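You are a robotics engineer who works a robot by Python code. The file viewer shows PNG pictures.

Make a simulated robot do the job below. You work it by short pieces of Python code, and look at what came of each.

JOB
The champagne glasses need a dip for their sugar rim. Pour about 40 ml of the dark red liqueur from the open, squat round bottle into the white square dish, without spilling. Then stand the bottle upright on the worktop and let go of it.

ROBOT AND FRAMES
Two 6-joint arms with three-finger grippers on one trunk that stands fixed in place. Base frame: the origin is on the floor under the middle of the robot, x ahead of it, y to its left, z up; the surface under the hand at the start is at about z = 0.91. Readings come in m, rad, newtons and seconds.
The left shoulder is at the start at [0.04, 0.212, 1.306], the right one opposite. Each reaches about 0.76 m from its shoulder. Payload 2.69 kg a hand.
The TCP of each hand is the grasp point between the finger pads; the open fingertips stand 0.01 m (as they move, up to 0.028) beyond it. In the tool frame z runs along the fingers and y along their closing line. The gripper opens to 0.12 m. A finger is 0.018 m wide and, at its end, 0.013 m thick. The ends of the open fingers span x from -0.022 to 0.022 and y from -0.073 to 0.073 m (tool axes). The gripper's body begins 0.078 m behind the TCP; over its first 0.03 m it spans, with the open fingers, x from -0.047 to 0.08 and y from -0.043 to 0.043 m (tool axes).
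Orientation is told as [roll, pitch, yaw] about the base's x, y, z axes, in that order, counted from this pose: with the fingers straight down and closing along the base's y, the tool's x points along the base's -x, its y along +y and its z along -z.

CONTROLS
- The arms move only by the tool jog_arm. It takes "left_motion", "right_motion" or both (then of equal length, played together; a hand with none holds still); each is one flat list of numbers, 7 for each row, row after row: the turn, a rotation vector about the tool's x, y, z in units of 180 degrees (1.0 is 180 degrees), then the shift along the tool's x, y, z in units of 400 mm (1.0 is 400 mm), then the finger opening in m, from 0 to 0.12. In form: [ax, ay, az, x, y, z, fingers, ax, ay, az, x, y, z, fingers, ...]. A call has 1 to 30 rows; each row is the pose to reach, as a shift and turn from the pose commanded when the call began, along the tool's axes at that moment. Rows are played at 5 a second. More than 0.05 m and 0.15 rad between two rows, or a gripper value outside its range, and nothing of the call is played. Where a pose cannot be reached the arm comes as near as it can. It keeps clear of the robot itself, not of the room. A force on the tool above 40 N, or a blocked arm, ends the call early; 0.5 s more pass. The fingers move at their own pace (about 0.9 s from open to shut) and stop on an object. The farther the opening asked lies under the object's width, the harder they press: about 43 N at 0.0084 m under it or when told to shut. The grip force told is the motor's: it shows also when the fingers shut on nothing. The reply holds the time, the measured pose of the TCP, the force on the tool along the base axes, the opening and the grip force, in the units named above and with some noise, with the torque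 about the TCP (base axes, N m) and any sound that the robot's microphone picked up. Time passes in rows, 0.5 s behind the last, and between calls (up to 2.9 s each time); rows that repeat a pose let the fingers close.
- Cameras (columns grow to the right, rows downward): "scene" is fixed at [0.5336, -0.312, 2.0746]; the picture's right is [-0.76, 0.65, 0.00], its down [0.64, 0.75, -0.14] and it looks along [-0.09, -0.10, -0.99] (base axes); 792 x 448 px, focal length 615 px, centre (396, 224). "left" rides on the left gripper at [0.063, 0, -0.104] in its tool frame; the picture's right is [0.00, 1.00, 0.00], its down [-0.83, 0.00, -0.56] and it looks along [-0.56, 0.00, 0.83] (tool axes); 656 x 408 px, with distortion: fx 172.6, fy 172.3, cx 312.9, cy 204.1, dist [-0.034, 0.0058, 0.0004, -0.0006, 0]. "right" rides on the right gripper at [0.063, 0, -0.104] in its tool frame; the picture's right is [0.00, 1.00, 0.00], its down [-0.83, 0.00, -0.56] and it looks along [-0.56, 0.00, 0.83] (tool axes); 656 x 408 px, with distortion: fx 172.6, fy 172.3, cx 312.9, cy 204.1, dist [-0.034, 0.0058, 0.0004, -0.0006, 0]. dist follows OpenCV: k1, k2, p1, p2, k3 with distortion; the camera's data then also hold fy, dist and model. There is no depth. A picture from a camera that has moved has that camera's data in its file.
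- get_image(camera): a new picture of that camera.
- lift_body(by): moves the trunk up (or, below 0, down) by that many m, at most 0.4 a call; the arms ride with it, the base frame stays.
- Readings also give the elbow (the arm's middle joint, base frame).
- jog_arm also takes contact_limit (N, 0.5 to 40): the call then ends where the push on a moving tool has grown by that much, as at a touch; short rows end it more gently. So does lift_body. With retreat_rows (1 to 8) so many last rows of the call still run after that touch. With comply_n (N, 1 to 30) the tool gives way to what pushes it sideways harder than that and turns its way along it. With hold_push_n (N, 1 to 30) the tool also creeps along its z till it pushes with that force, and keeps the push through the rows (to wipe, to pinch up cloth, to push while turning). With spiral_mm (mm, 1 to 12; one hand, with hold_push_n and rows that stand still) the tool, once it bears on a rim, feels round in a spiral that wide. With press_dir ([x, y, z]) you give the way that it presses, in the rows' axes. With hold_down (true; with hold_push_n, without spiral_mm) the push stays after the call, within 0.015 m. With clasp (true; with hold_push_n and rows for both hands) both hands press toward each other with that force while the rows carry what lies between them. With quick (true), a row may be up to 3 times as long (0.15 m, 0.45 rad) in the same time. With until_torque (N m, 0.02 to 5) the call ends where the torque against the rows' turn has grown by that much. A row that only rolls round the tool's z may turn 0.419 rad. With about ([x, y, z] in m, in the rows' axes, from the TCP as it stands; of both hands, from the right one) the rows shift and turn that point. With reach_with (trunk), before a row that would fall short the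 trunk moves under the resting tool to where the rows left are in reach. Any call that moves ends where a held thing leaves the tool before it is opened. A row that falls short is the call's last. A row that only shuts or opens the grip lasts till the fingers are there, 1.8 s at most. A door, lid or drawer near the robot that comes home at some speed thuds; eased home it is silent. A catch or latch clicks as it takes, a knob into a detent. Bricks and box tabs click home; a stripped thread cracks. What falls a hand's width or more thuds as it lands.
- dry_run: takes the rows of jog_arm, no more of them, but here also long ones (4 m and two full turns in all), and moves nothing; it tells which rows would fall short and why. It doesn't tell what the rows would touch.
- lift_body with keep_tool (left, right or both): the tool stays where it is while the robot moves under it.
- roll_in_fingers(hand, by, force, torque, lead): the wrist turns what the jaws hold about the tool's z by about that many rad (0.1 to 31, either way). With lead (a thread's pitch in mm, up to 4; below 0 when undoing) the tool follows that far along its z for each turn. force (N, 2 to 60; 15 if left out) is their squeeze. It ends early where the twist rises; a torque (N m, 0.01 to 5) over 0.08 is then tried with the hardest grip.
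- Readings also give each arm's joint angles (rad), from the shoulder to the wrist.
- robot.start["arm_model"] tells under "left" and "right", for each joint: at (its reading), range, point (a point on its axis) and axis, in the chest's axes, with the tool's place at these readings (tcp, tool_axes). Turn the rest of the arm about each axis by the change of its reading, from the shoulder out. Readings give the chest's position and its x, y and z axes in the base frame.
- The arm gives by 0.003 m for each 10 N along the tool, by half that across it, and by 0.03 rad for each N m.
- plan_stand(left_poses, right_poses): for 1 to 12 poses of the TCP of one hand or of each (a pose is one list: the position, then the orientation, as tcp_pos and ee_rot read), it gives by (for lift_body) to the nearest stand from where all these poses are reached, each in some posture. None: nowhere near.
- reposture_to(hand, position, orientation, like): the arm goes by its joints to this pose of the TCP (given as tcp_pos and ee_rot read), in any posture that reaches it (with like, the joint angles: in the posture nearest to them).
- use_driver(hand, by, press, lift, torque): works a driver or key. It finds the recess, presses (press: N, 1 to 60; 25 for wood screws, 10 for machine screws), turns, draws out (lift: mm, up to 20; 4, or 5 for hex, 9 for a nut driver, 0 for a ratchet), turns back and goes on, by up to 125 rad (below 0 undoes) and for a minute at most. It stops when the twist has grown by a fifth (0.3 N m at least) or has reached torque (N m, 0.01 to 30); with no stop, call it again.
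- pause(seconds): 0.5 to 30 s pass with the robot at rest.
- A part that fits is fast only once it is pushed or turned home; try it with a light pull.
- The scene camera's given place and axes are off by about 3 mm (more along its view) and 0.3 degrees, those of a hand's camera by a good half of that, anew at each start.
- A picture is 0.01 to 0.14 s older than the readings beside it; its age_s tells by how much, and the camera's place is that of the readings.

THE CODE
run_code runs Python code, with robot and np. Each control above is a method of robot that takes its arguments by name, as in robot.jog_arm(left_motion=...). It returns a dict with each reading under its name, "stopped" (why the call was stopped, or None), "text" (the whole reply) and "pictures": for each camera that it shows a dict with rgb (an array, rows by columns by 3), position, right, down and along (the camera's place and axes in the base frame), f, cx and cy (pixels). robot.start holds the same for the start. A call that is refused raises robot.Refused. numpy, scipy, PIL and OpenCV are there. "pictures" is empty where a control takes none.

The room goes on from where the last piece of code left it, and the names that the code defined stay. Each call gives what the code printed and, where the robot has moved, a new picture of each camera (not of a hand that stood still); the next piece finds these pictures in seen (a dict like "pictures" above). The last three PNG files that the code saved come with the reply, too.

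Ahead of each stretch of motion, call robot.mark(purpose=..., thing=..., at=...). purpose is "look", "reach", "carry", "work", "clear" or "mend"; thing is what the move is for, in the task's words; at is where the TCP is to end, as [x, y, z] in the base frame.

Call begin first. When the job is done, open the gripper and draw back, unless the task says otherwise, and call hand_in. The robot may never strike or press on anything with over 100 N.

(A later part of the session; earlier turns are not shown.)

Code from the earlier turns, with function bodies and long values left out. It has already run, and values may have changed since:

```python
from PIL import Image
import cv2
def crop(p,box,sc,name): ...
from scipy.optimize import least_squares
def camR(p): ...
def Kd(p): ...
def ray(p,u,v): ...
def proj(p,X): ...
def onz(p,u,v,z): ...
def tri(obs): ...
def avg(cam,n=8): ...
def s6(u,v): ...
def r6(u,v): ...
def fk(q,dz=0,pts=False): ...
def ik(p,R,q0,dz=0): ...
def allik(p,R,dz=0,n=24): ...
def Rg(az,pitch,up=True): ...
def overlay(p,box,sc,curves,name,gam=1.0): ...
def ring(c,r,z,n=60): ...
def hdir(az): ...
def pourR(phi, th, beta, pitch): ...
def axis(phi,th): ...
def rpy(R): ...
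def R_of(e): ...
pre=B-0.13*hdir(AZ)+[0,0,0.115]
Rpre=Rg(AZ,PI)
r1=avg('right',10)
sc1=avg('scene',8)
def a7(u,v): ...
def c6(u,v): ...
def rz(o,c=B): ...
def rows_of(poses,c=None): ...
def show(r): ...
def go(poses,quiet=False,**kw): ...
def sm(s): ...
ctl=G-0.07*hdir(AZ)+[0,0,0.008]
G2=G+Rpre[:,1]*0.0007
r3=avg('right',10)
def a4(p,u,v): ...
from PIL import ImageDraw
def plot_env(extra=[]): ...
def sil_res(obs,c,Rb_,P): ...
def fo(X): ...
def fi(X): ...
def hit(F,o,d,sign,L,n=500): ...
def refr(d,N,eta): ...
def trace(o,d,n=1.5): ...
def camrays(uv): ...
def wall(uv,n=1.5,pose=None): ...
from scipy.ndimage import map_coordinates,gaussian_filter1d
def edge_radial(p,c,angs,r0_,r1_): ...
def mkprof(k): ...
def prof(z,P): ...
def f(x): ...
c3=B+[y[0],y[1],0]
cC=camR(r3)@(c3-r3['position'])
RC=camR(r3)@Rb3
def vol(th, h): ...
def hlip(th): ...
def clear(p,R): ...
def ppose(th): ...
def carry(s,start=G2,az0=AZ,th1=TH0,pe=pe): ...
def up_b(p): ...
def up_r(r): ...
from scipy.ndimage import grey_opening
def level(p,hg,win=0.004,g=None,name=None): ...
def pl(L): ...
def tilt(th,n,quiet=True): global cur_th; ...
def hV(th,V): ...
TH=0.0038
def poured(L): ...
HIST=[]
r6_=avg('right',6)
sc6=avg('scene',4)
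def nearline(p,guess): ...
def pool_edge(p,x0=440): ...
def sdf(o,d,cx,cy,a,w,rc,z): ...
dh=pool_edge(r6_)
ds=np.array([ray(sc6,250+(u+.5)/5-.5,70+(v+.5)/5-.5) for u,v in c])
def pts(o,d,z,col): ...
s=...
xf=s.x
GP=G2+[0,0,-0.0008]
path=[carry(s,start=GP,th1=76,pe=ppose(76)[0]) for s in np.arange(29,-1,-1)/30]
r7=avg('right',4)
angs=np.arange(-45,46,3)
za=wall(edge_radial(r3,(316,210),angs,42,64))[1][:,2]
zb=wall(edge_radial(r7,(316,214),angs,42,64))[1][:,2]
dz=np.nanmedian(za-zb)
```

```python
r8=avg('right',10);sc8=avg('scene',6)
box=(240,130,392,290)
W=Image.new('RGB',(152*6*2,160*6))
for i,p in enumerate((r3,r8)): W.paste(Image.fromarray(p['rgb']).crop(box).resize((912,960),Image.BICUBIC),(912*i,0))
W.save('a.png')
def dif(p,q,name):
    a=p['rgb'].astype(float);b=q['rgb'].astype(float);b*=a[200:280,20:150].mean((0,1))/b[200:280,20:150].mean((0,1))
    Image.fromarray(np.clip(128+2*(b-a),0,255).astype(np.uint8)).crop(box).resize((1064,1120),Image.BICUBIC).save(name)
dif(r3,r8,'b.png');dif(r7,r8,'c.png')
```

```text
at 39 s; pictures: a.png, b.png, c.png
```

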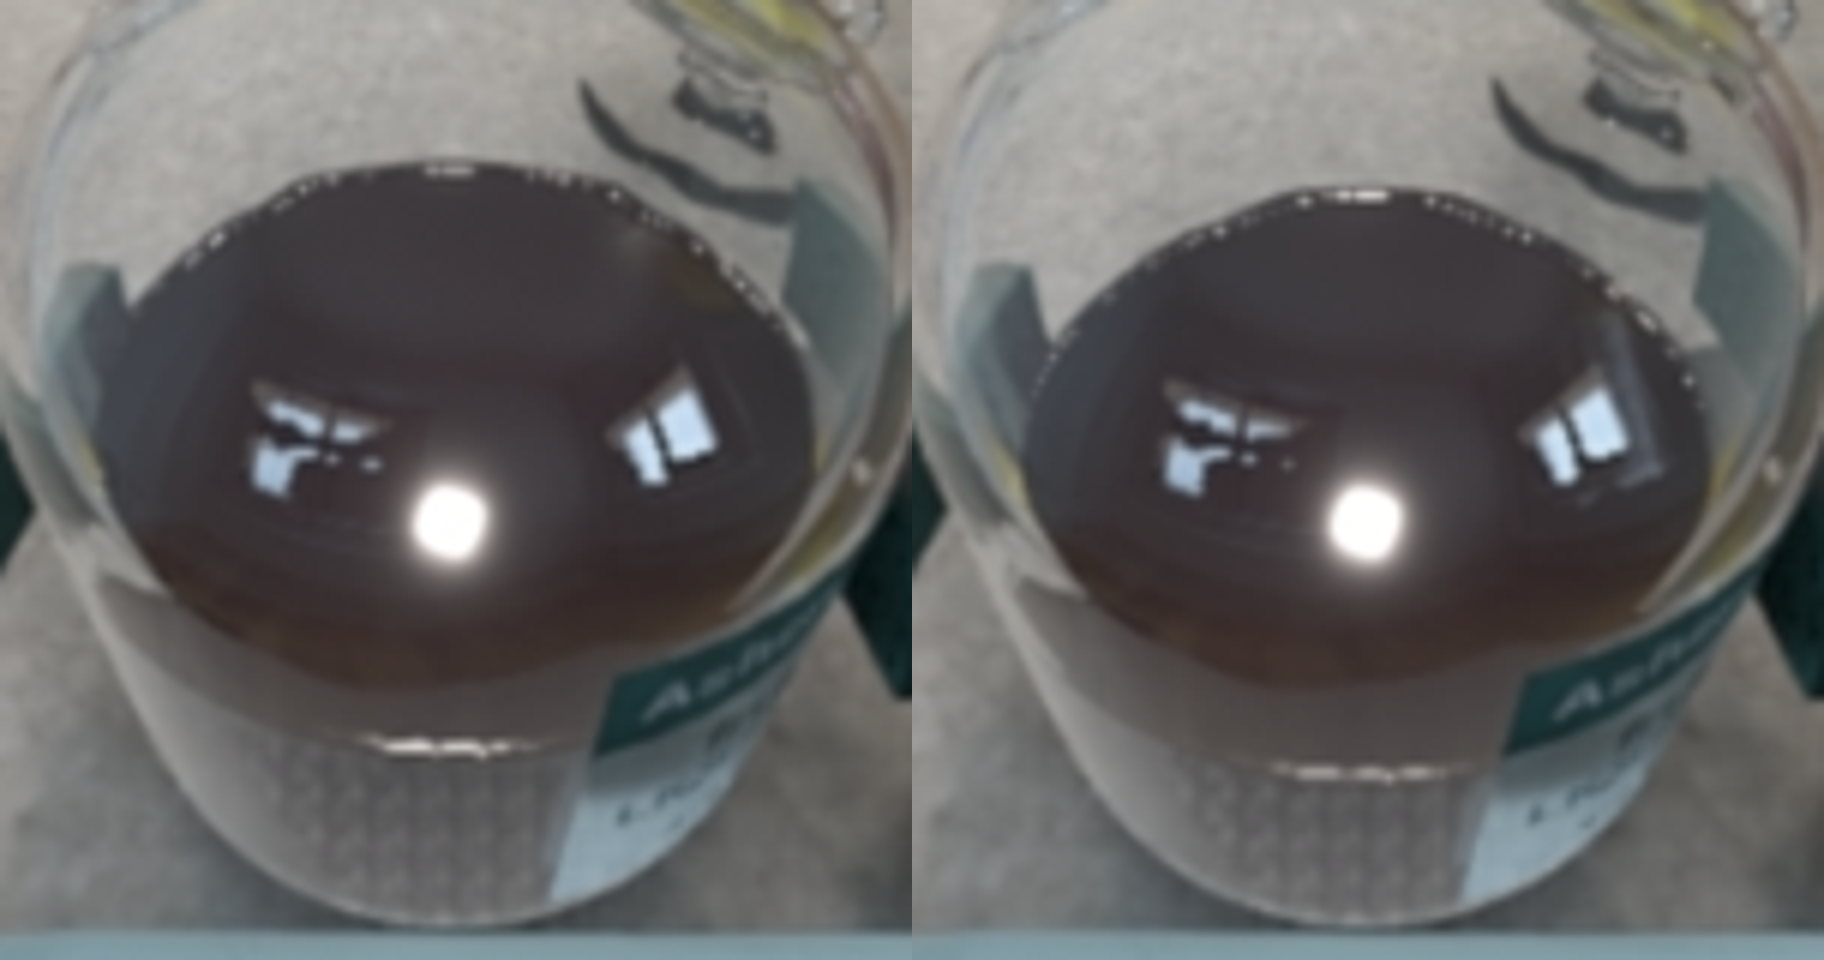

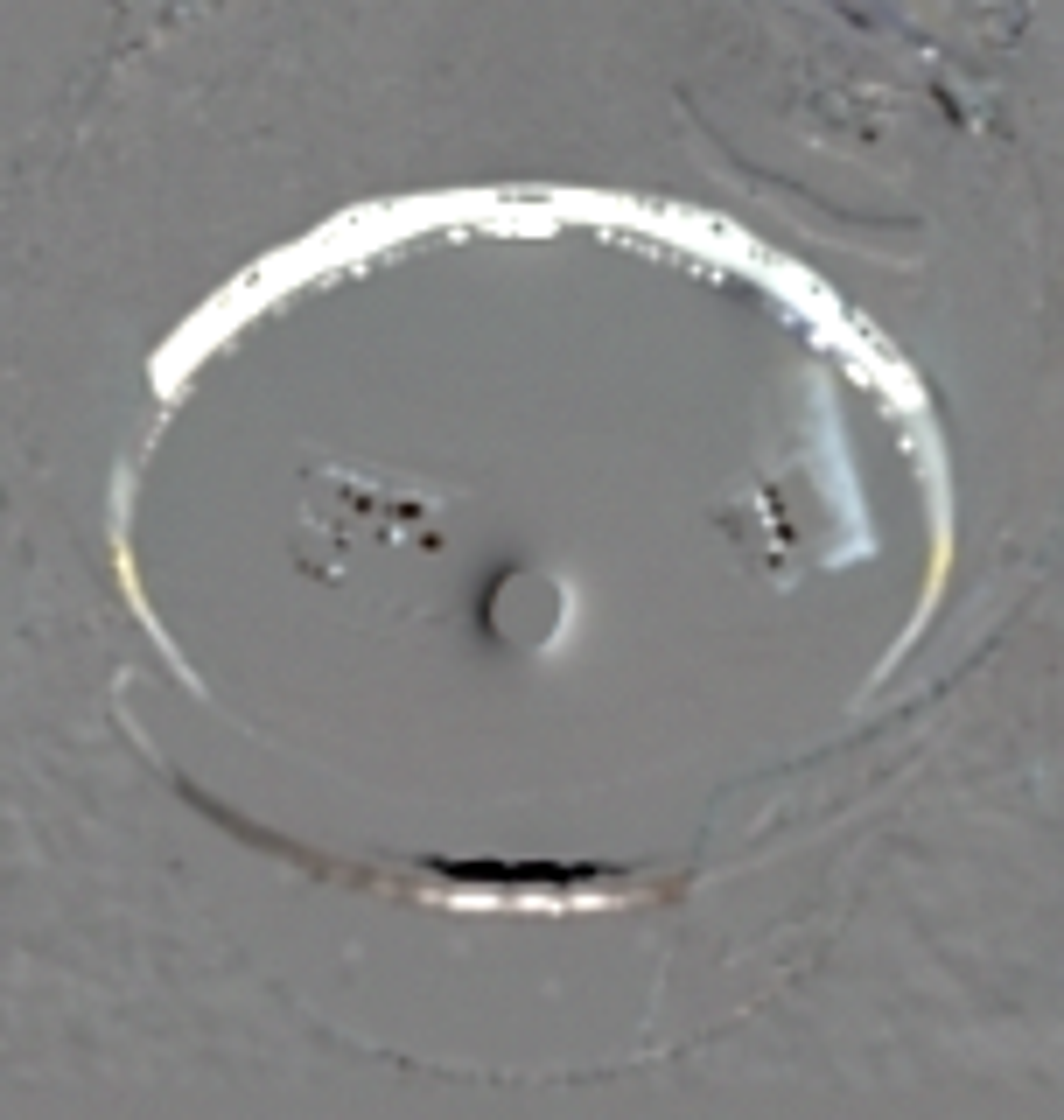

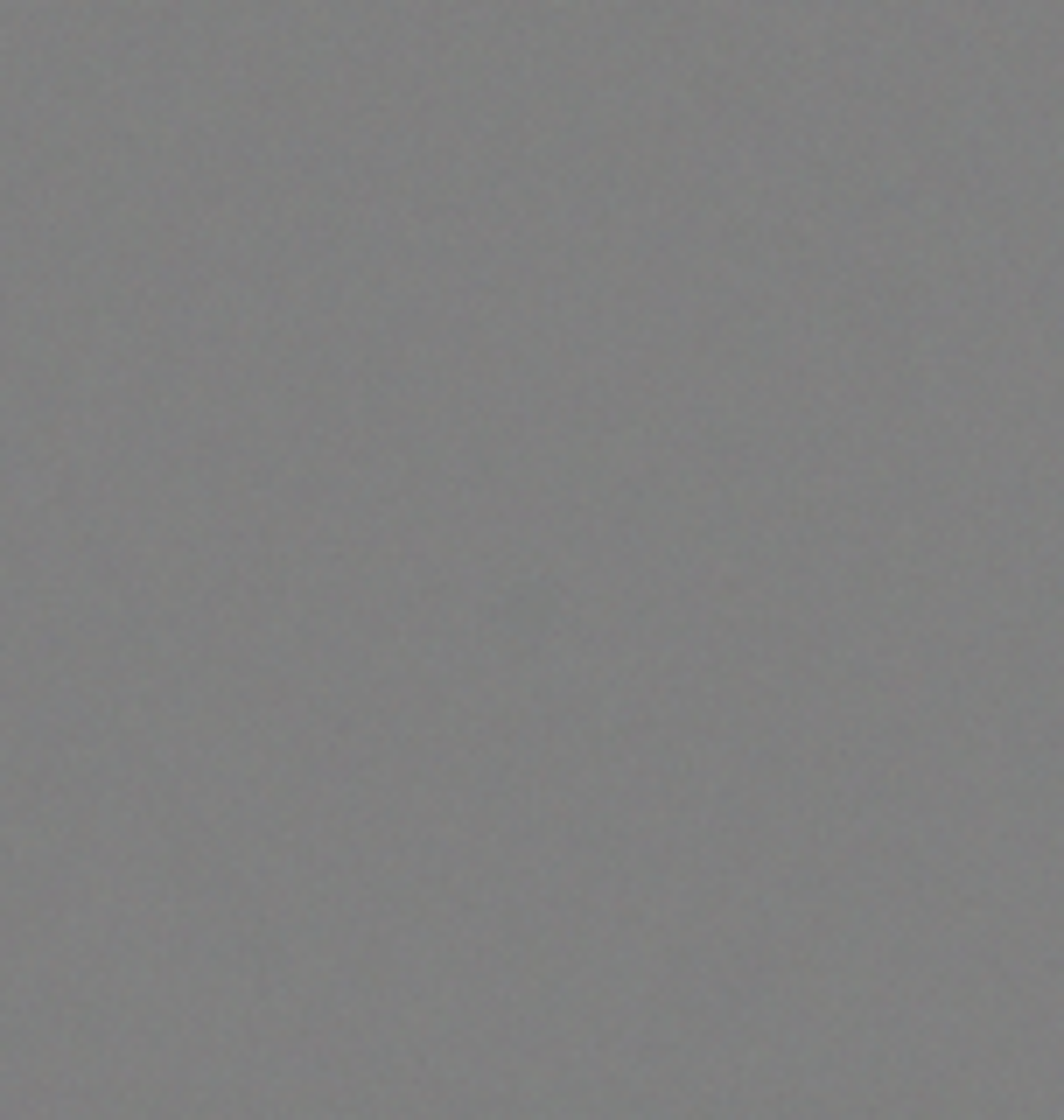

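```python
def edge_in(p,c,angs):
    g=p['rgb'][...,1].astype(float);g=grey_opening(g,size=(3,3));out=[]
    for a in np.radians(angs):
        t=np.arange(66,44,-0.05);u=c[0]+t*np.sin(a);v=c[1]-t*np.cos(a);I=map_coordinates(g,[v,u],order=3)
        lo=np.median(I[-60:]);k=len(I)-1-np.argmax(I[::-1]>lo+22);hi=I[max(k-50,0):max(k-30,1)].mean()
        j=max(k-40,0);i=j+np.argmax(I[j:]<(lo+hi)/2);out.append((u[i],v[i]))
    return np.array(out)
angs=np.r_[np.arange(-98,-82,1.5),np.arange(-56,99,1.5)]
E3=edge_in(r3,(316,210),angs);E8=edge_in(r8,(316,214),angs)
im=Image.new('RGB',(1100,800),'white');dr=ImageDraw.Draw(im)
f=lambda ze,z:(50+(ze-0.088)*45000,750-(z-0.04)*30000)
for z in np.arange(0.04,0.0641,0.002): dr.line([f(.088,z),f(.112,z)],fill=(220,220,220));dr.text(f(.087,z),'%.0f'%(z*1e3),fill=0)
res={}
for nm,E,cols in(('b',E3,('red','orange')),('a',E8,('blue','cyan'))):
    d=camrays(E)@RC;o=np.tile(-cC@RC,(len(d),1));Xe=hit(fo,o,d,1,0.3,1500)[0];X=wall(E,1.0001)[1]
    res[nm]=(Xe[:,2],X[:,2])
    for a,ze,z in zip(angs,Xe[:,2],X[:,2]):
        if np.isfinite(z): x,y=f(ze,z);dr.ellipse([x-3,y-3,x+3,y+3],fill=cols[int(a>0)])
im.save('a.png')
W=Image.new('RGB',(1824,600))
for i,(p,E) in enumerate(((r3,E3),(r8,E8))):
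    I=np.array(Image.fromarray(p['rgb']).crop((240,130,392,230)).resize((912,600),Image.BICUBIC))
    for u,v in E: cv2.circle(I,(int((u+.5-240)*6),int((v+.5-130)*6)),1,(0,255,0),-1)
    W.paste(Image.fromarray(I),(912*i,0))
W.save('b.png')
```

```text
at 39 s; pictures: a.png, b.png
```

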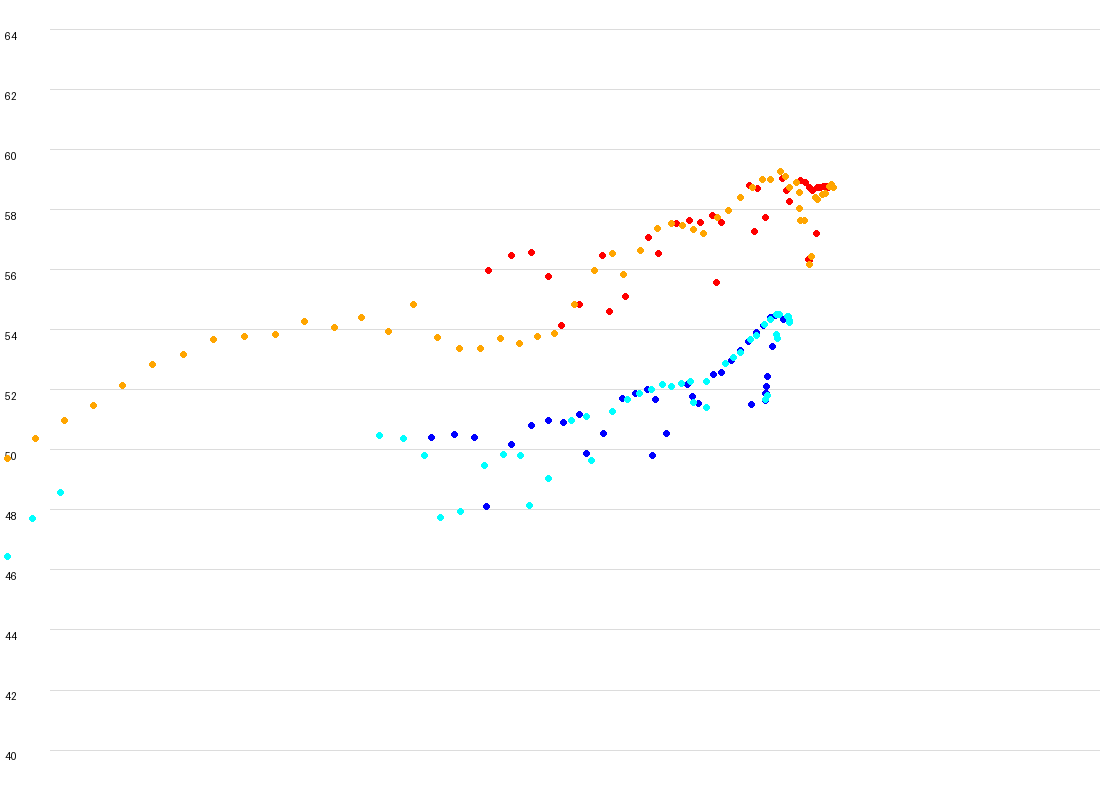

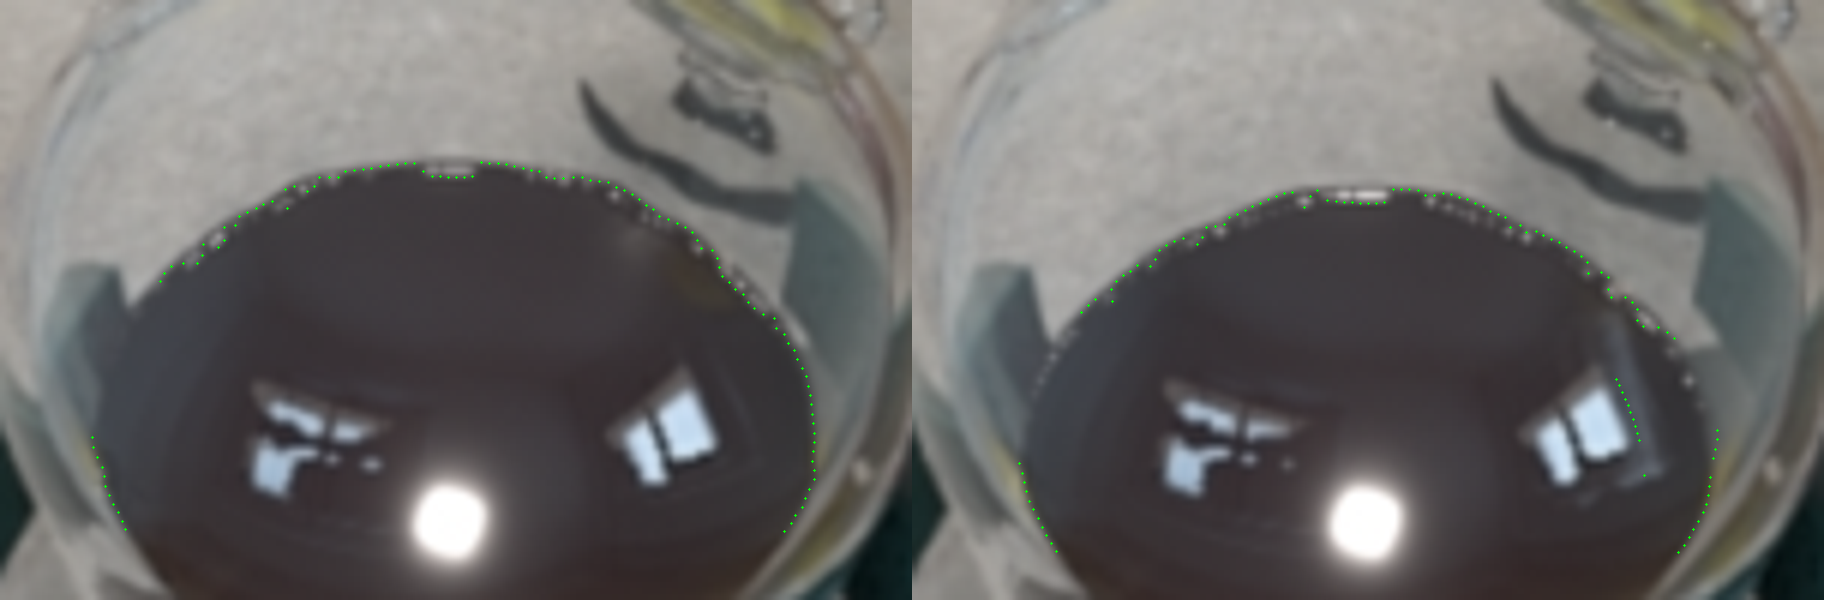

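```python
w2=robot.pause(seconds=3);show(w2);print(w2['left_mean force'])
r9=avg('right',10)
dif(r8,r9,'a.png');dif(r3,r9,'b.png')
```

```text
{'stopped': None, 'clock': 41.8, 'tcp_pos': [0.6264, -0.33, 0.9642], 'ee_rot': [-0.012, 1.295, 2.727], 'force': [3.6, 0.4, 2.6], 'mean force': [2.38, -0.09, 1.8], 'ft_torque': [0.03, 0.14, -0.01], 'grip_width': 0.0922, 'finger_force': 43.2, 'joint angles': [0.45, 0.079, 0.0, 1.108, 2.29, 0.449, 0.979], 'elbow': [0.1938, -0.2364, 1.0554], 'chest position': [-0.0008, 0.001, 1.3043]}
[0.01, 0.05, 0.11]
at 42 s; pictures: scene, a.png, b.png
```

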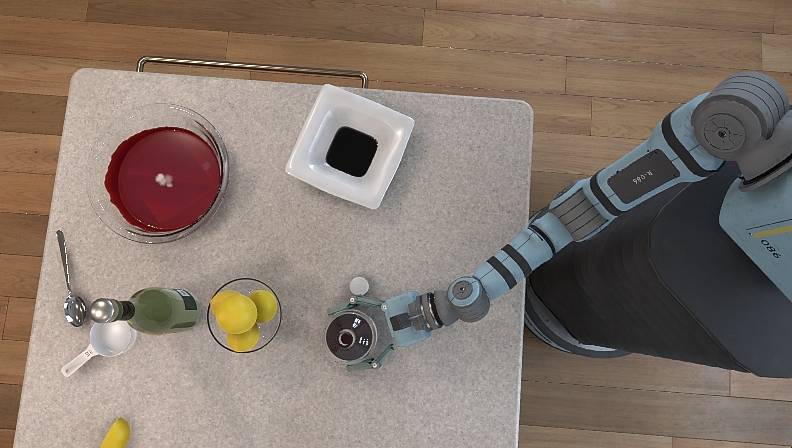

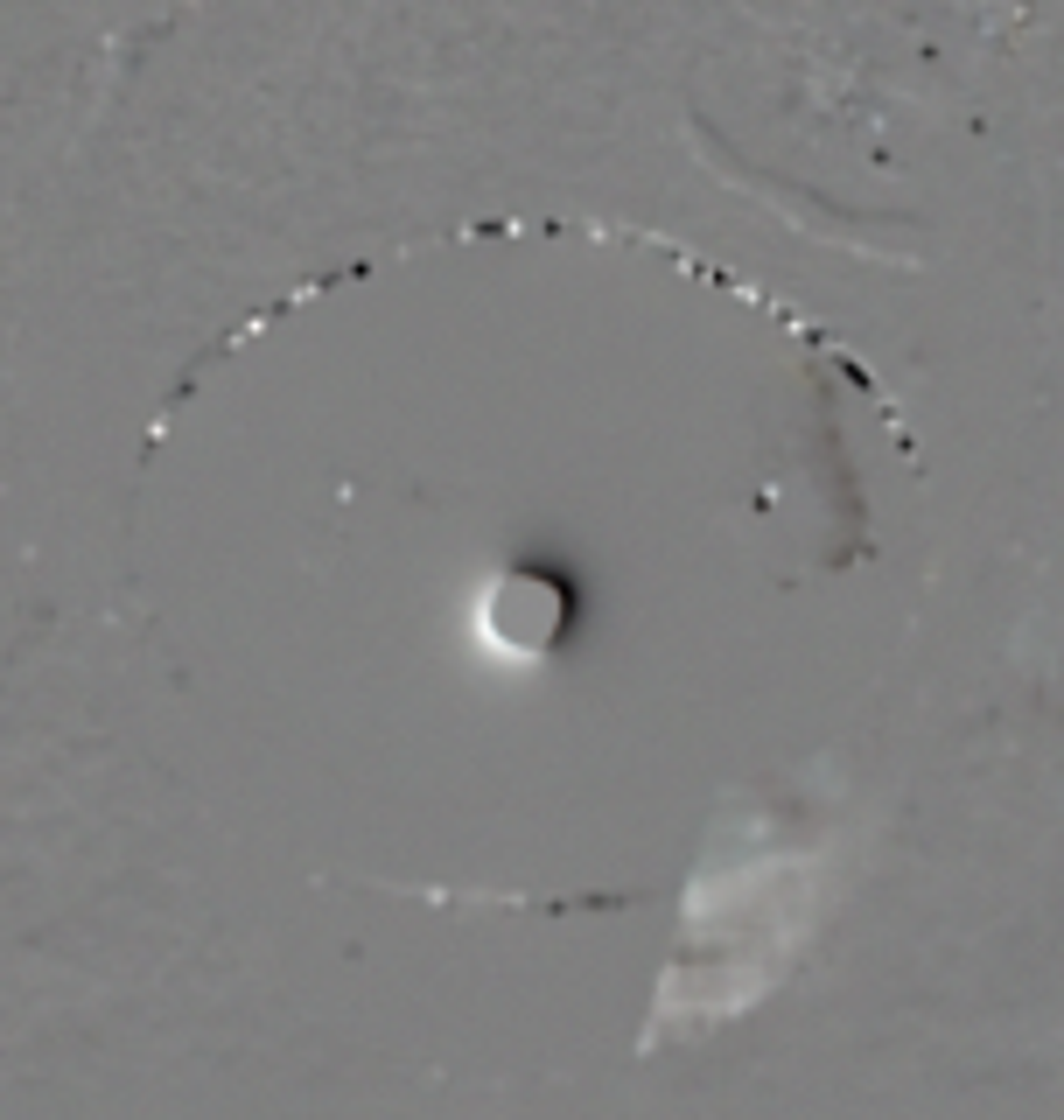

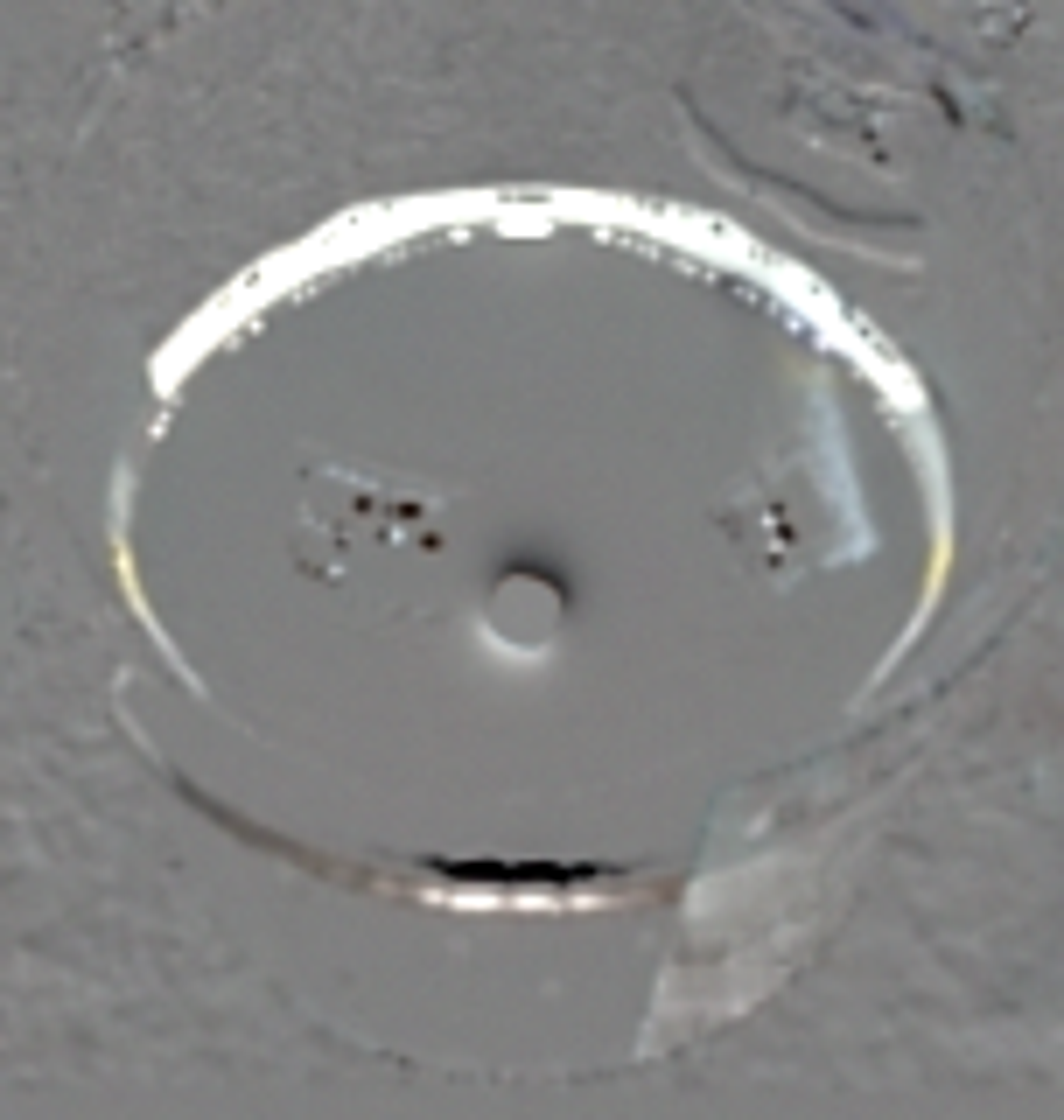

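```python
back=[(GP,Rpre,0.10),(GP,Rpre,0.12)]+[((1-s)**2*GP+2*s*(1-s)*ctl+s*s*pre,Rpre,0.12) for s in sm(np.arange(1,10)/9)]
robot.mark(purpose='clear',thing='squat round bottle',at=pre.tolist())
r=go(back)
r10=avg('right',10);sc10=avg('scene',8)
W=Image.new('RGB',(1600,900))
for i,p in enumerate((r1,r10)): W.paste(Image.fromarray(p['rgb']).crop((275,120,355,210)).resize((800,900),Image.BICUBIC),(800*i,0))
W.save('a.png')
a=sc1['rgb'].astype(float);b=sc10['rgb'].astype(float);b*=a[380:440,200:500].mean((0,1))/b[380:440,200:500].mean((0,1))
Image.fromarray(np.clip(128+2*(b-a),0,255).astype(np.uint8)).resize((1584,896),Image.BICUBIC).save('b.png')
crop(r10,(480,140,656,310),6,'c.png')
print(r1['position'],r10['position'])
```

```text
{'stopped': None, 'clock': 46.6, 'tcp_pos': [0.5083, -0.2785, 1.0248], 'ee_rot': [-0.005, 1.291, 2.73], 'force': [0.1, -0.6, -0.1], 'ft_torque': [0.01, 0.01, 0.01], 'grip_width': 0.1202, 'finger_force': 0.0, 'joint angles': [0.054, -0.073, 0.0, 1.93, 2.538, 0.784, 0.499], 'elbow': [0.0803, -0.1927, 1.0168], "right joints allow a turn about the tool's z of": [2.443, -3.491], 'chest position': [-0.001, 0.0009, 1.3043]}
[ 0.4327 -0.2426  1.1151] [ 0.4335 -0.2447  1.1146]
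at 47 s; pictures: scene, right, a.png, b.png, c.png
```

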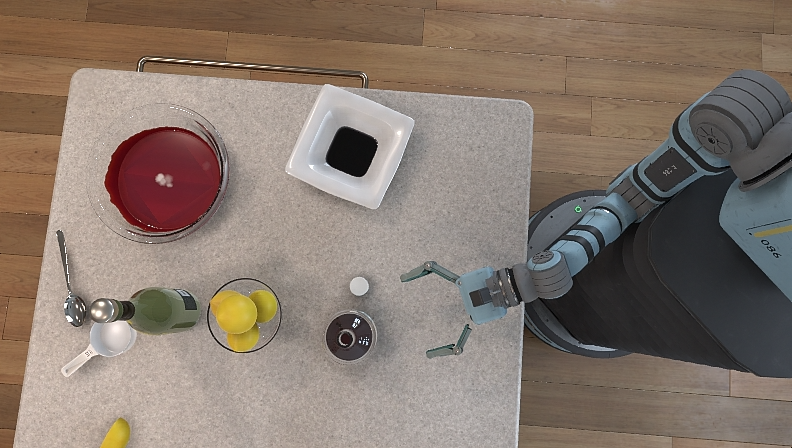

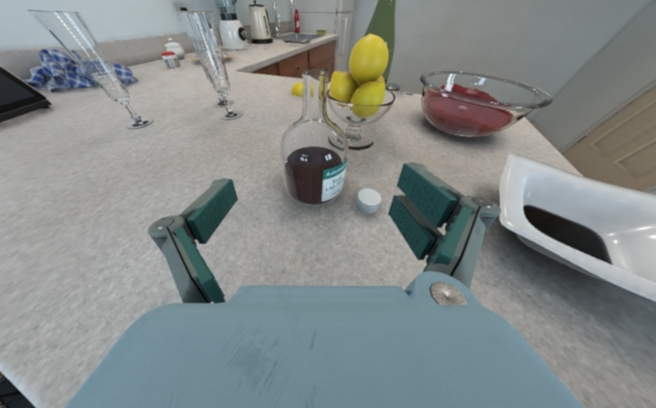

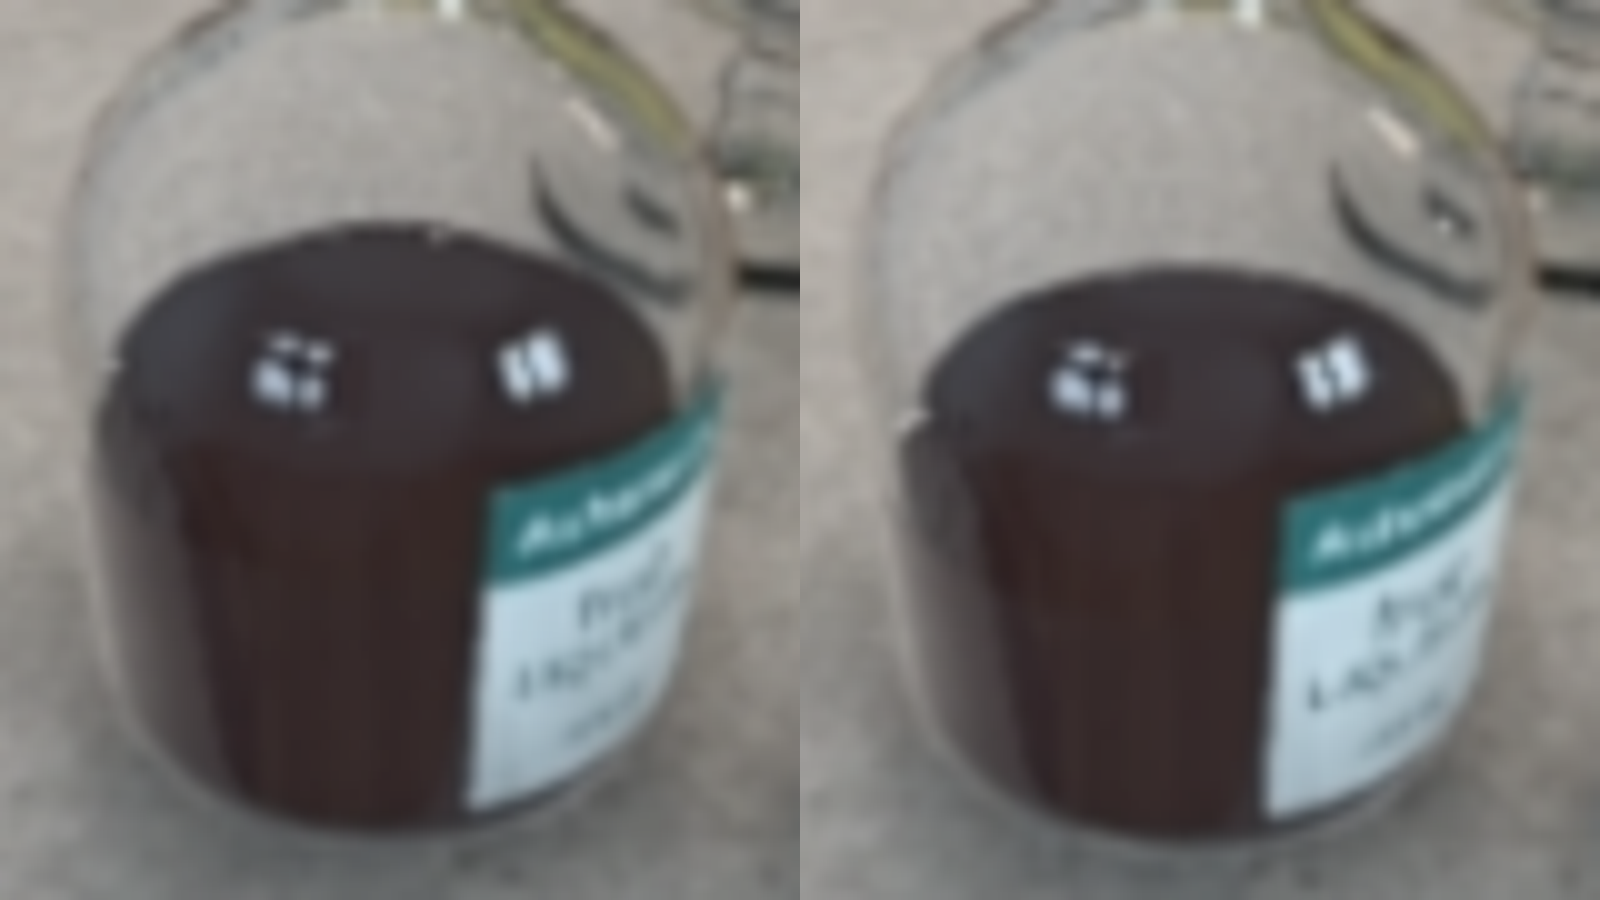

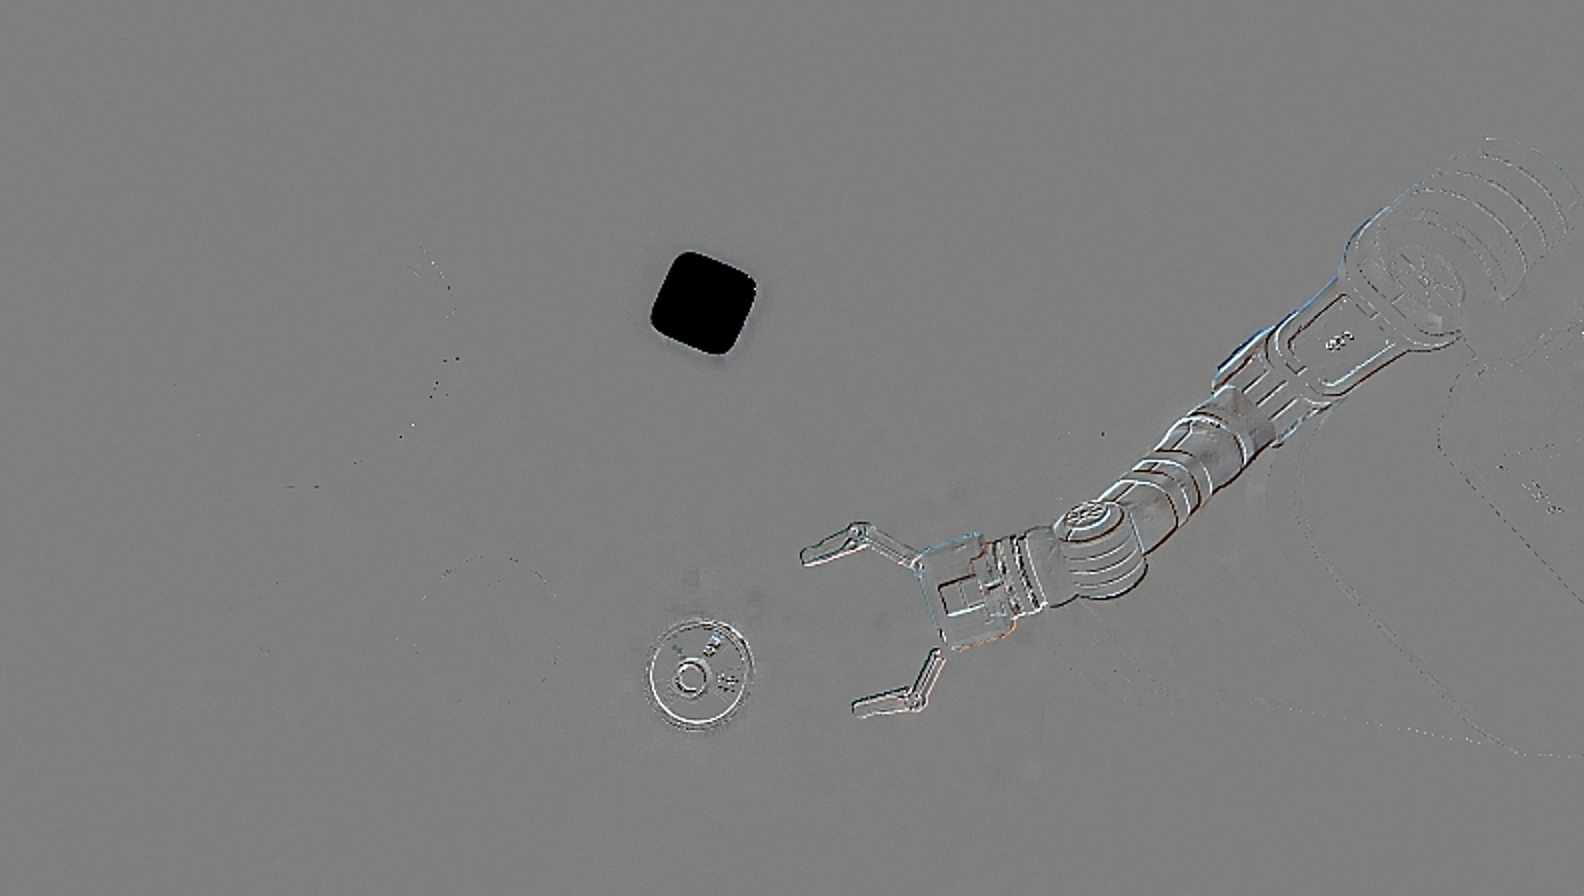

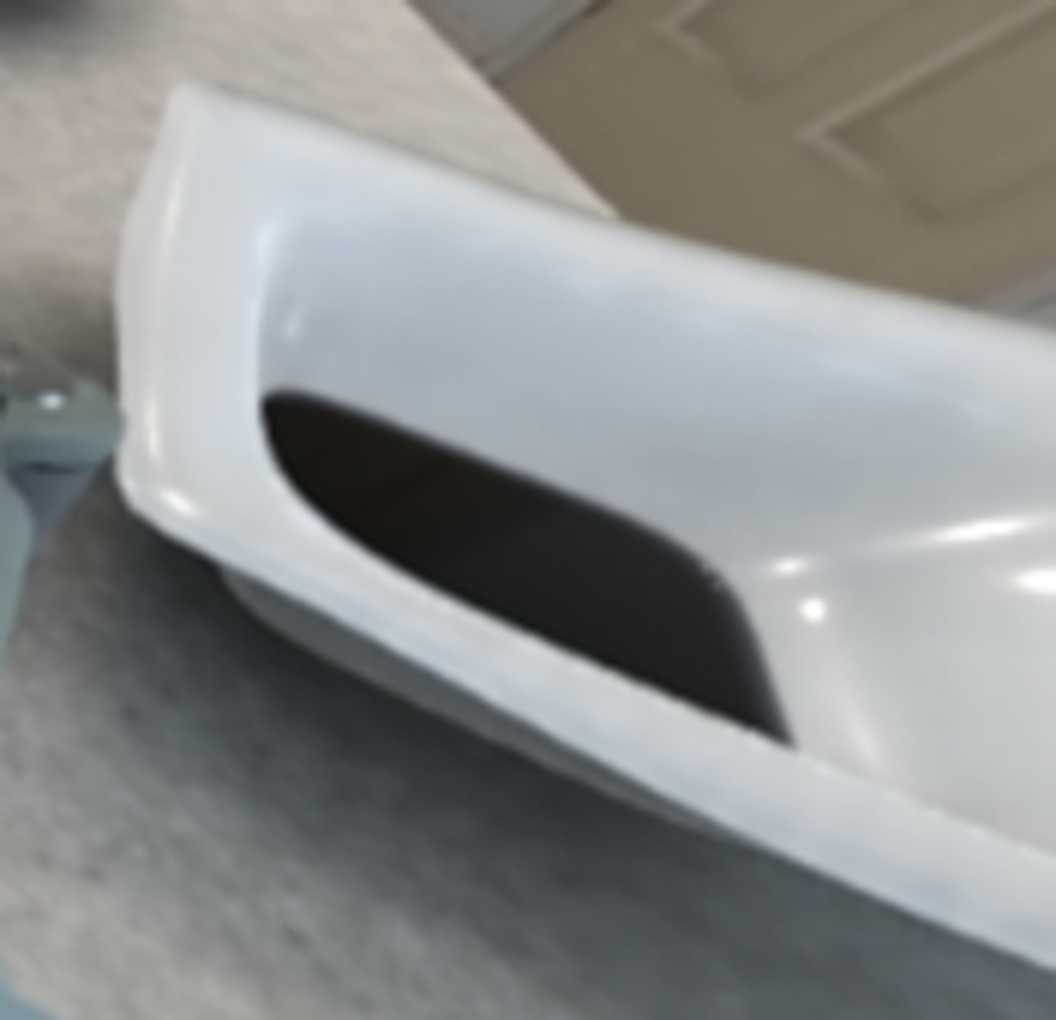

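```python
def far_z(p,c):
    g=p['rgb'][...,1].astype(float);P=[]
    for u in range(293,333,3):
        vv=np.arange(138,162,0.05);I=map_coordinates(g,[vv,np.full_like(vv,u)],order=3)
        k=len(I)-1-np.argmax(I[::-1]>100);P.append((u,vv[k]))
    # skip columns with a highlight on the shoulder
    P=[(u,v) for u,v in P if v<152.5]
    d=np.array([ray(p,*q) for q in P]);return trace(np.tile(p['position']-c,(len(d),1)),d,1.0001)[1][:,2]
za=far_z(r1,c3);zb=far_z(r10,c3);print((za*1e3).round(1),(zb*1e3).round(1))
def label_z(p,u,v):
    d=ray(p,275+u/10-.5,120+v/10-.5)[None];return hit(fo,(p['position']-c3)[None],d,1,0.4,2000)[0][0,2]
off=label_z(r1,490,588)-label_z(r10,484,597)
dz=np.median(za)-np.median(zb);print(dz,off,[np.pi*0.0432**2*x*1e6 for x in(dz,dz-off)])
```

```text
[58.  57.5 57.2 57.6 58.  57.8 58.  57.  56.9 63.3] [50.9 51.4 51.  50.8 51.1 50.9 50.9 50.5 51.  51.2]
0.0067431036777260145 0.00018954041681834566 [np.float64(39.53458674624171), np.float64(38.42331775072321)]
at 47 s; pictures: none, as the robot has not moved
```

Request:
hand_in()

```text
Handed in.
```

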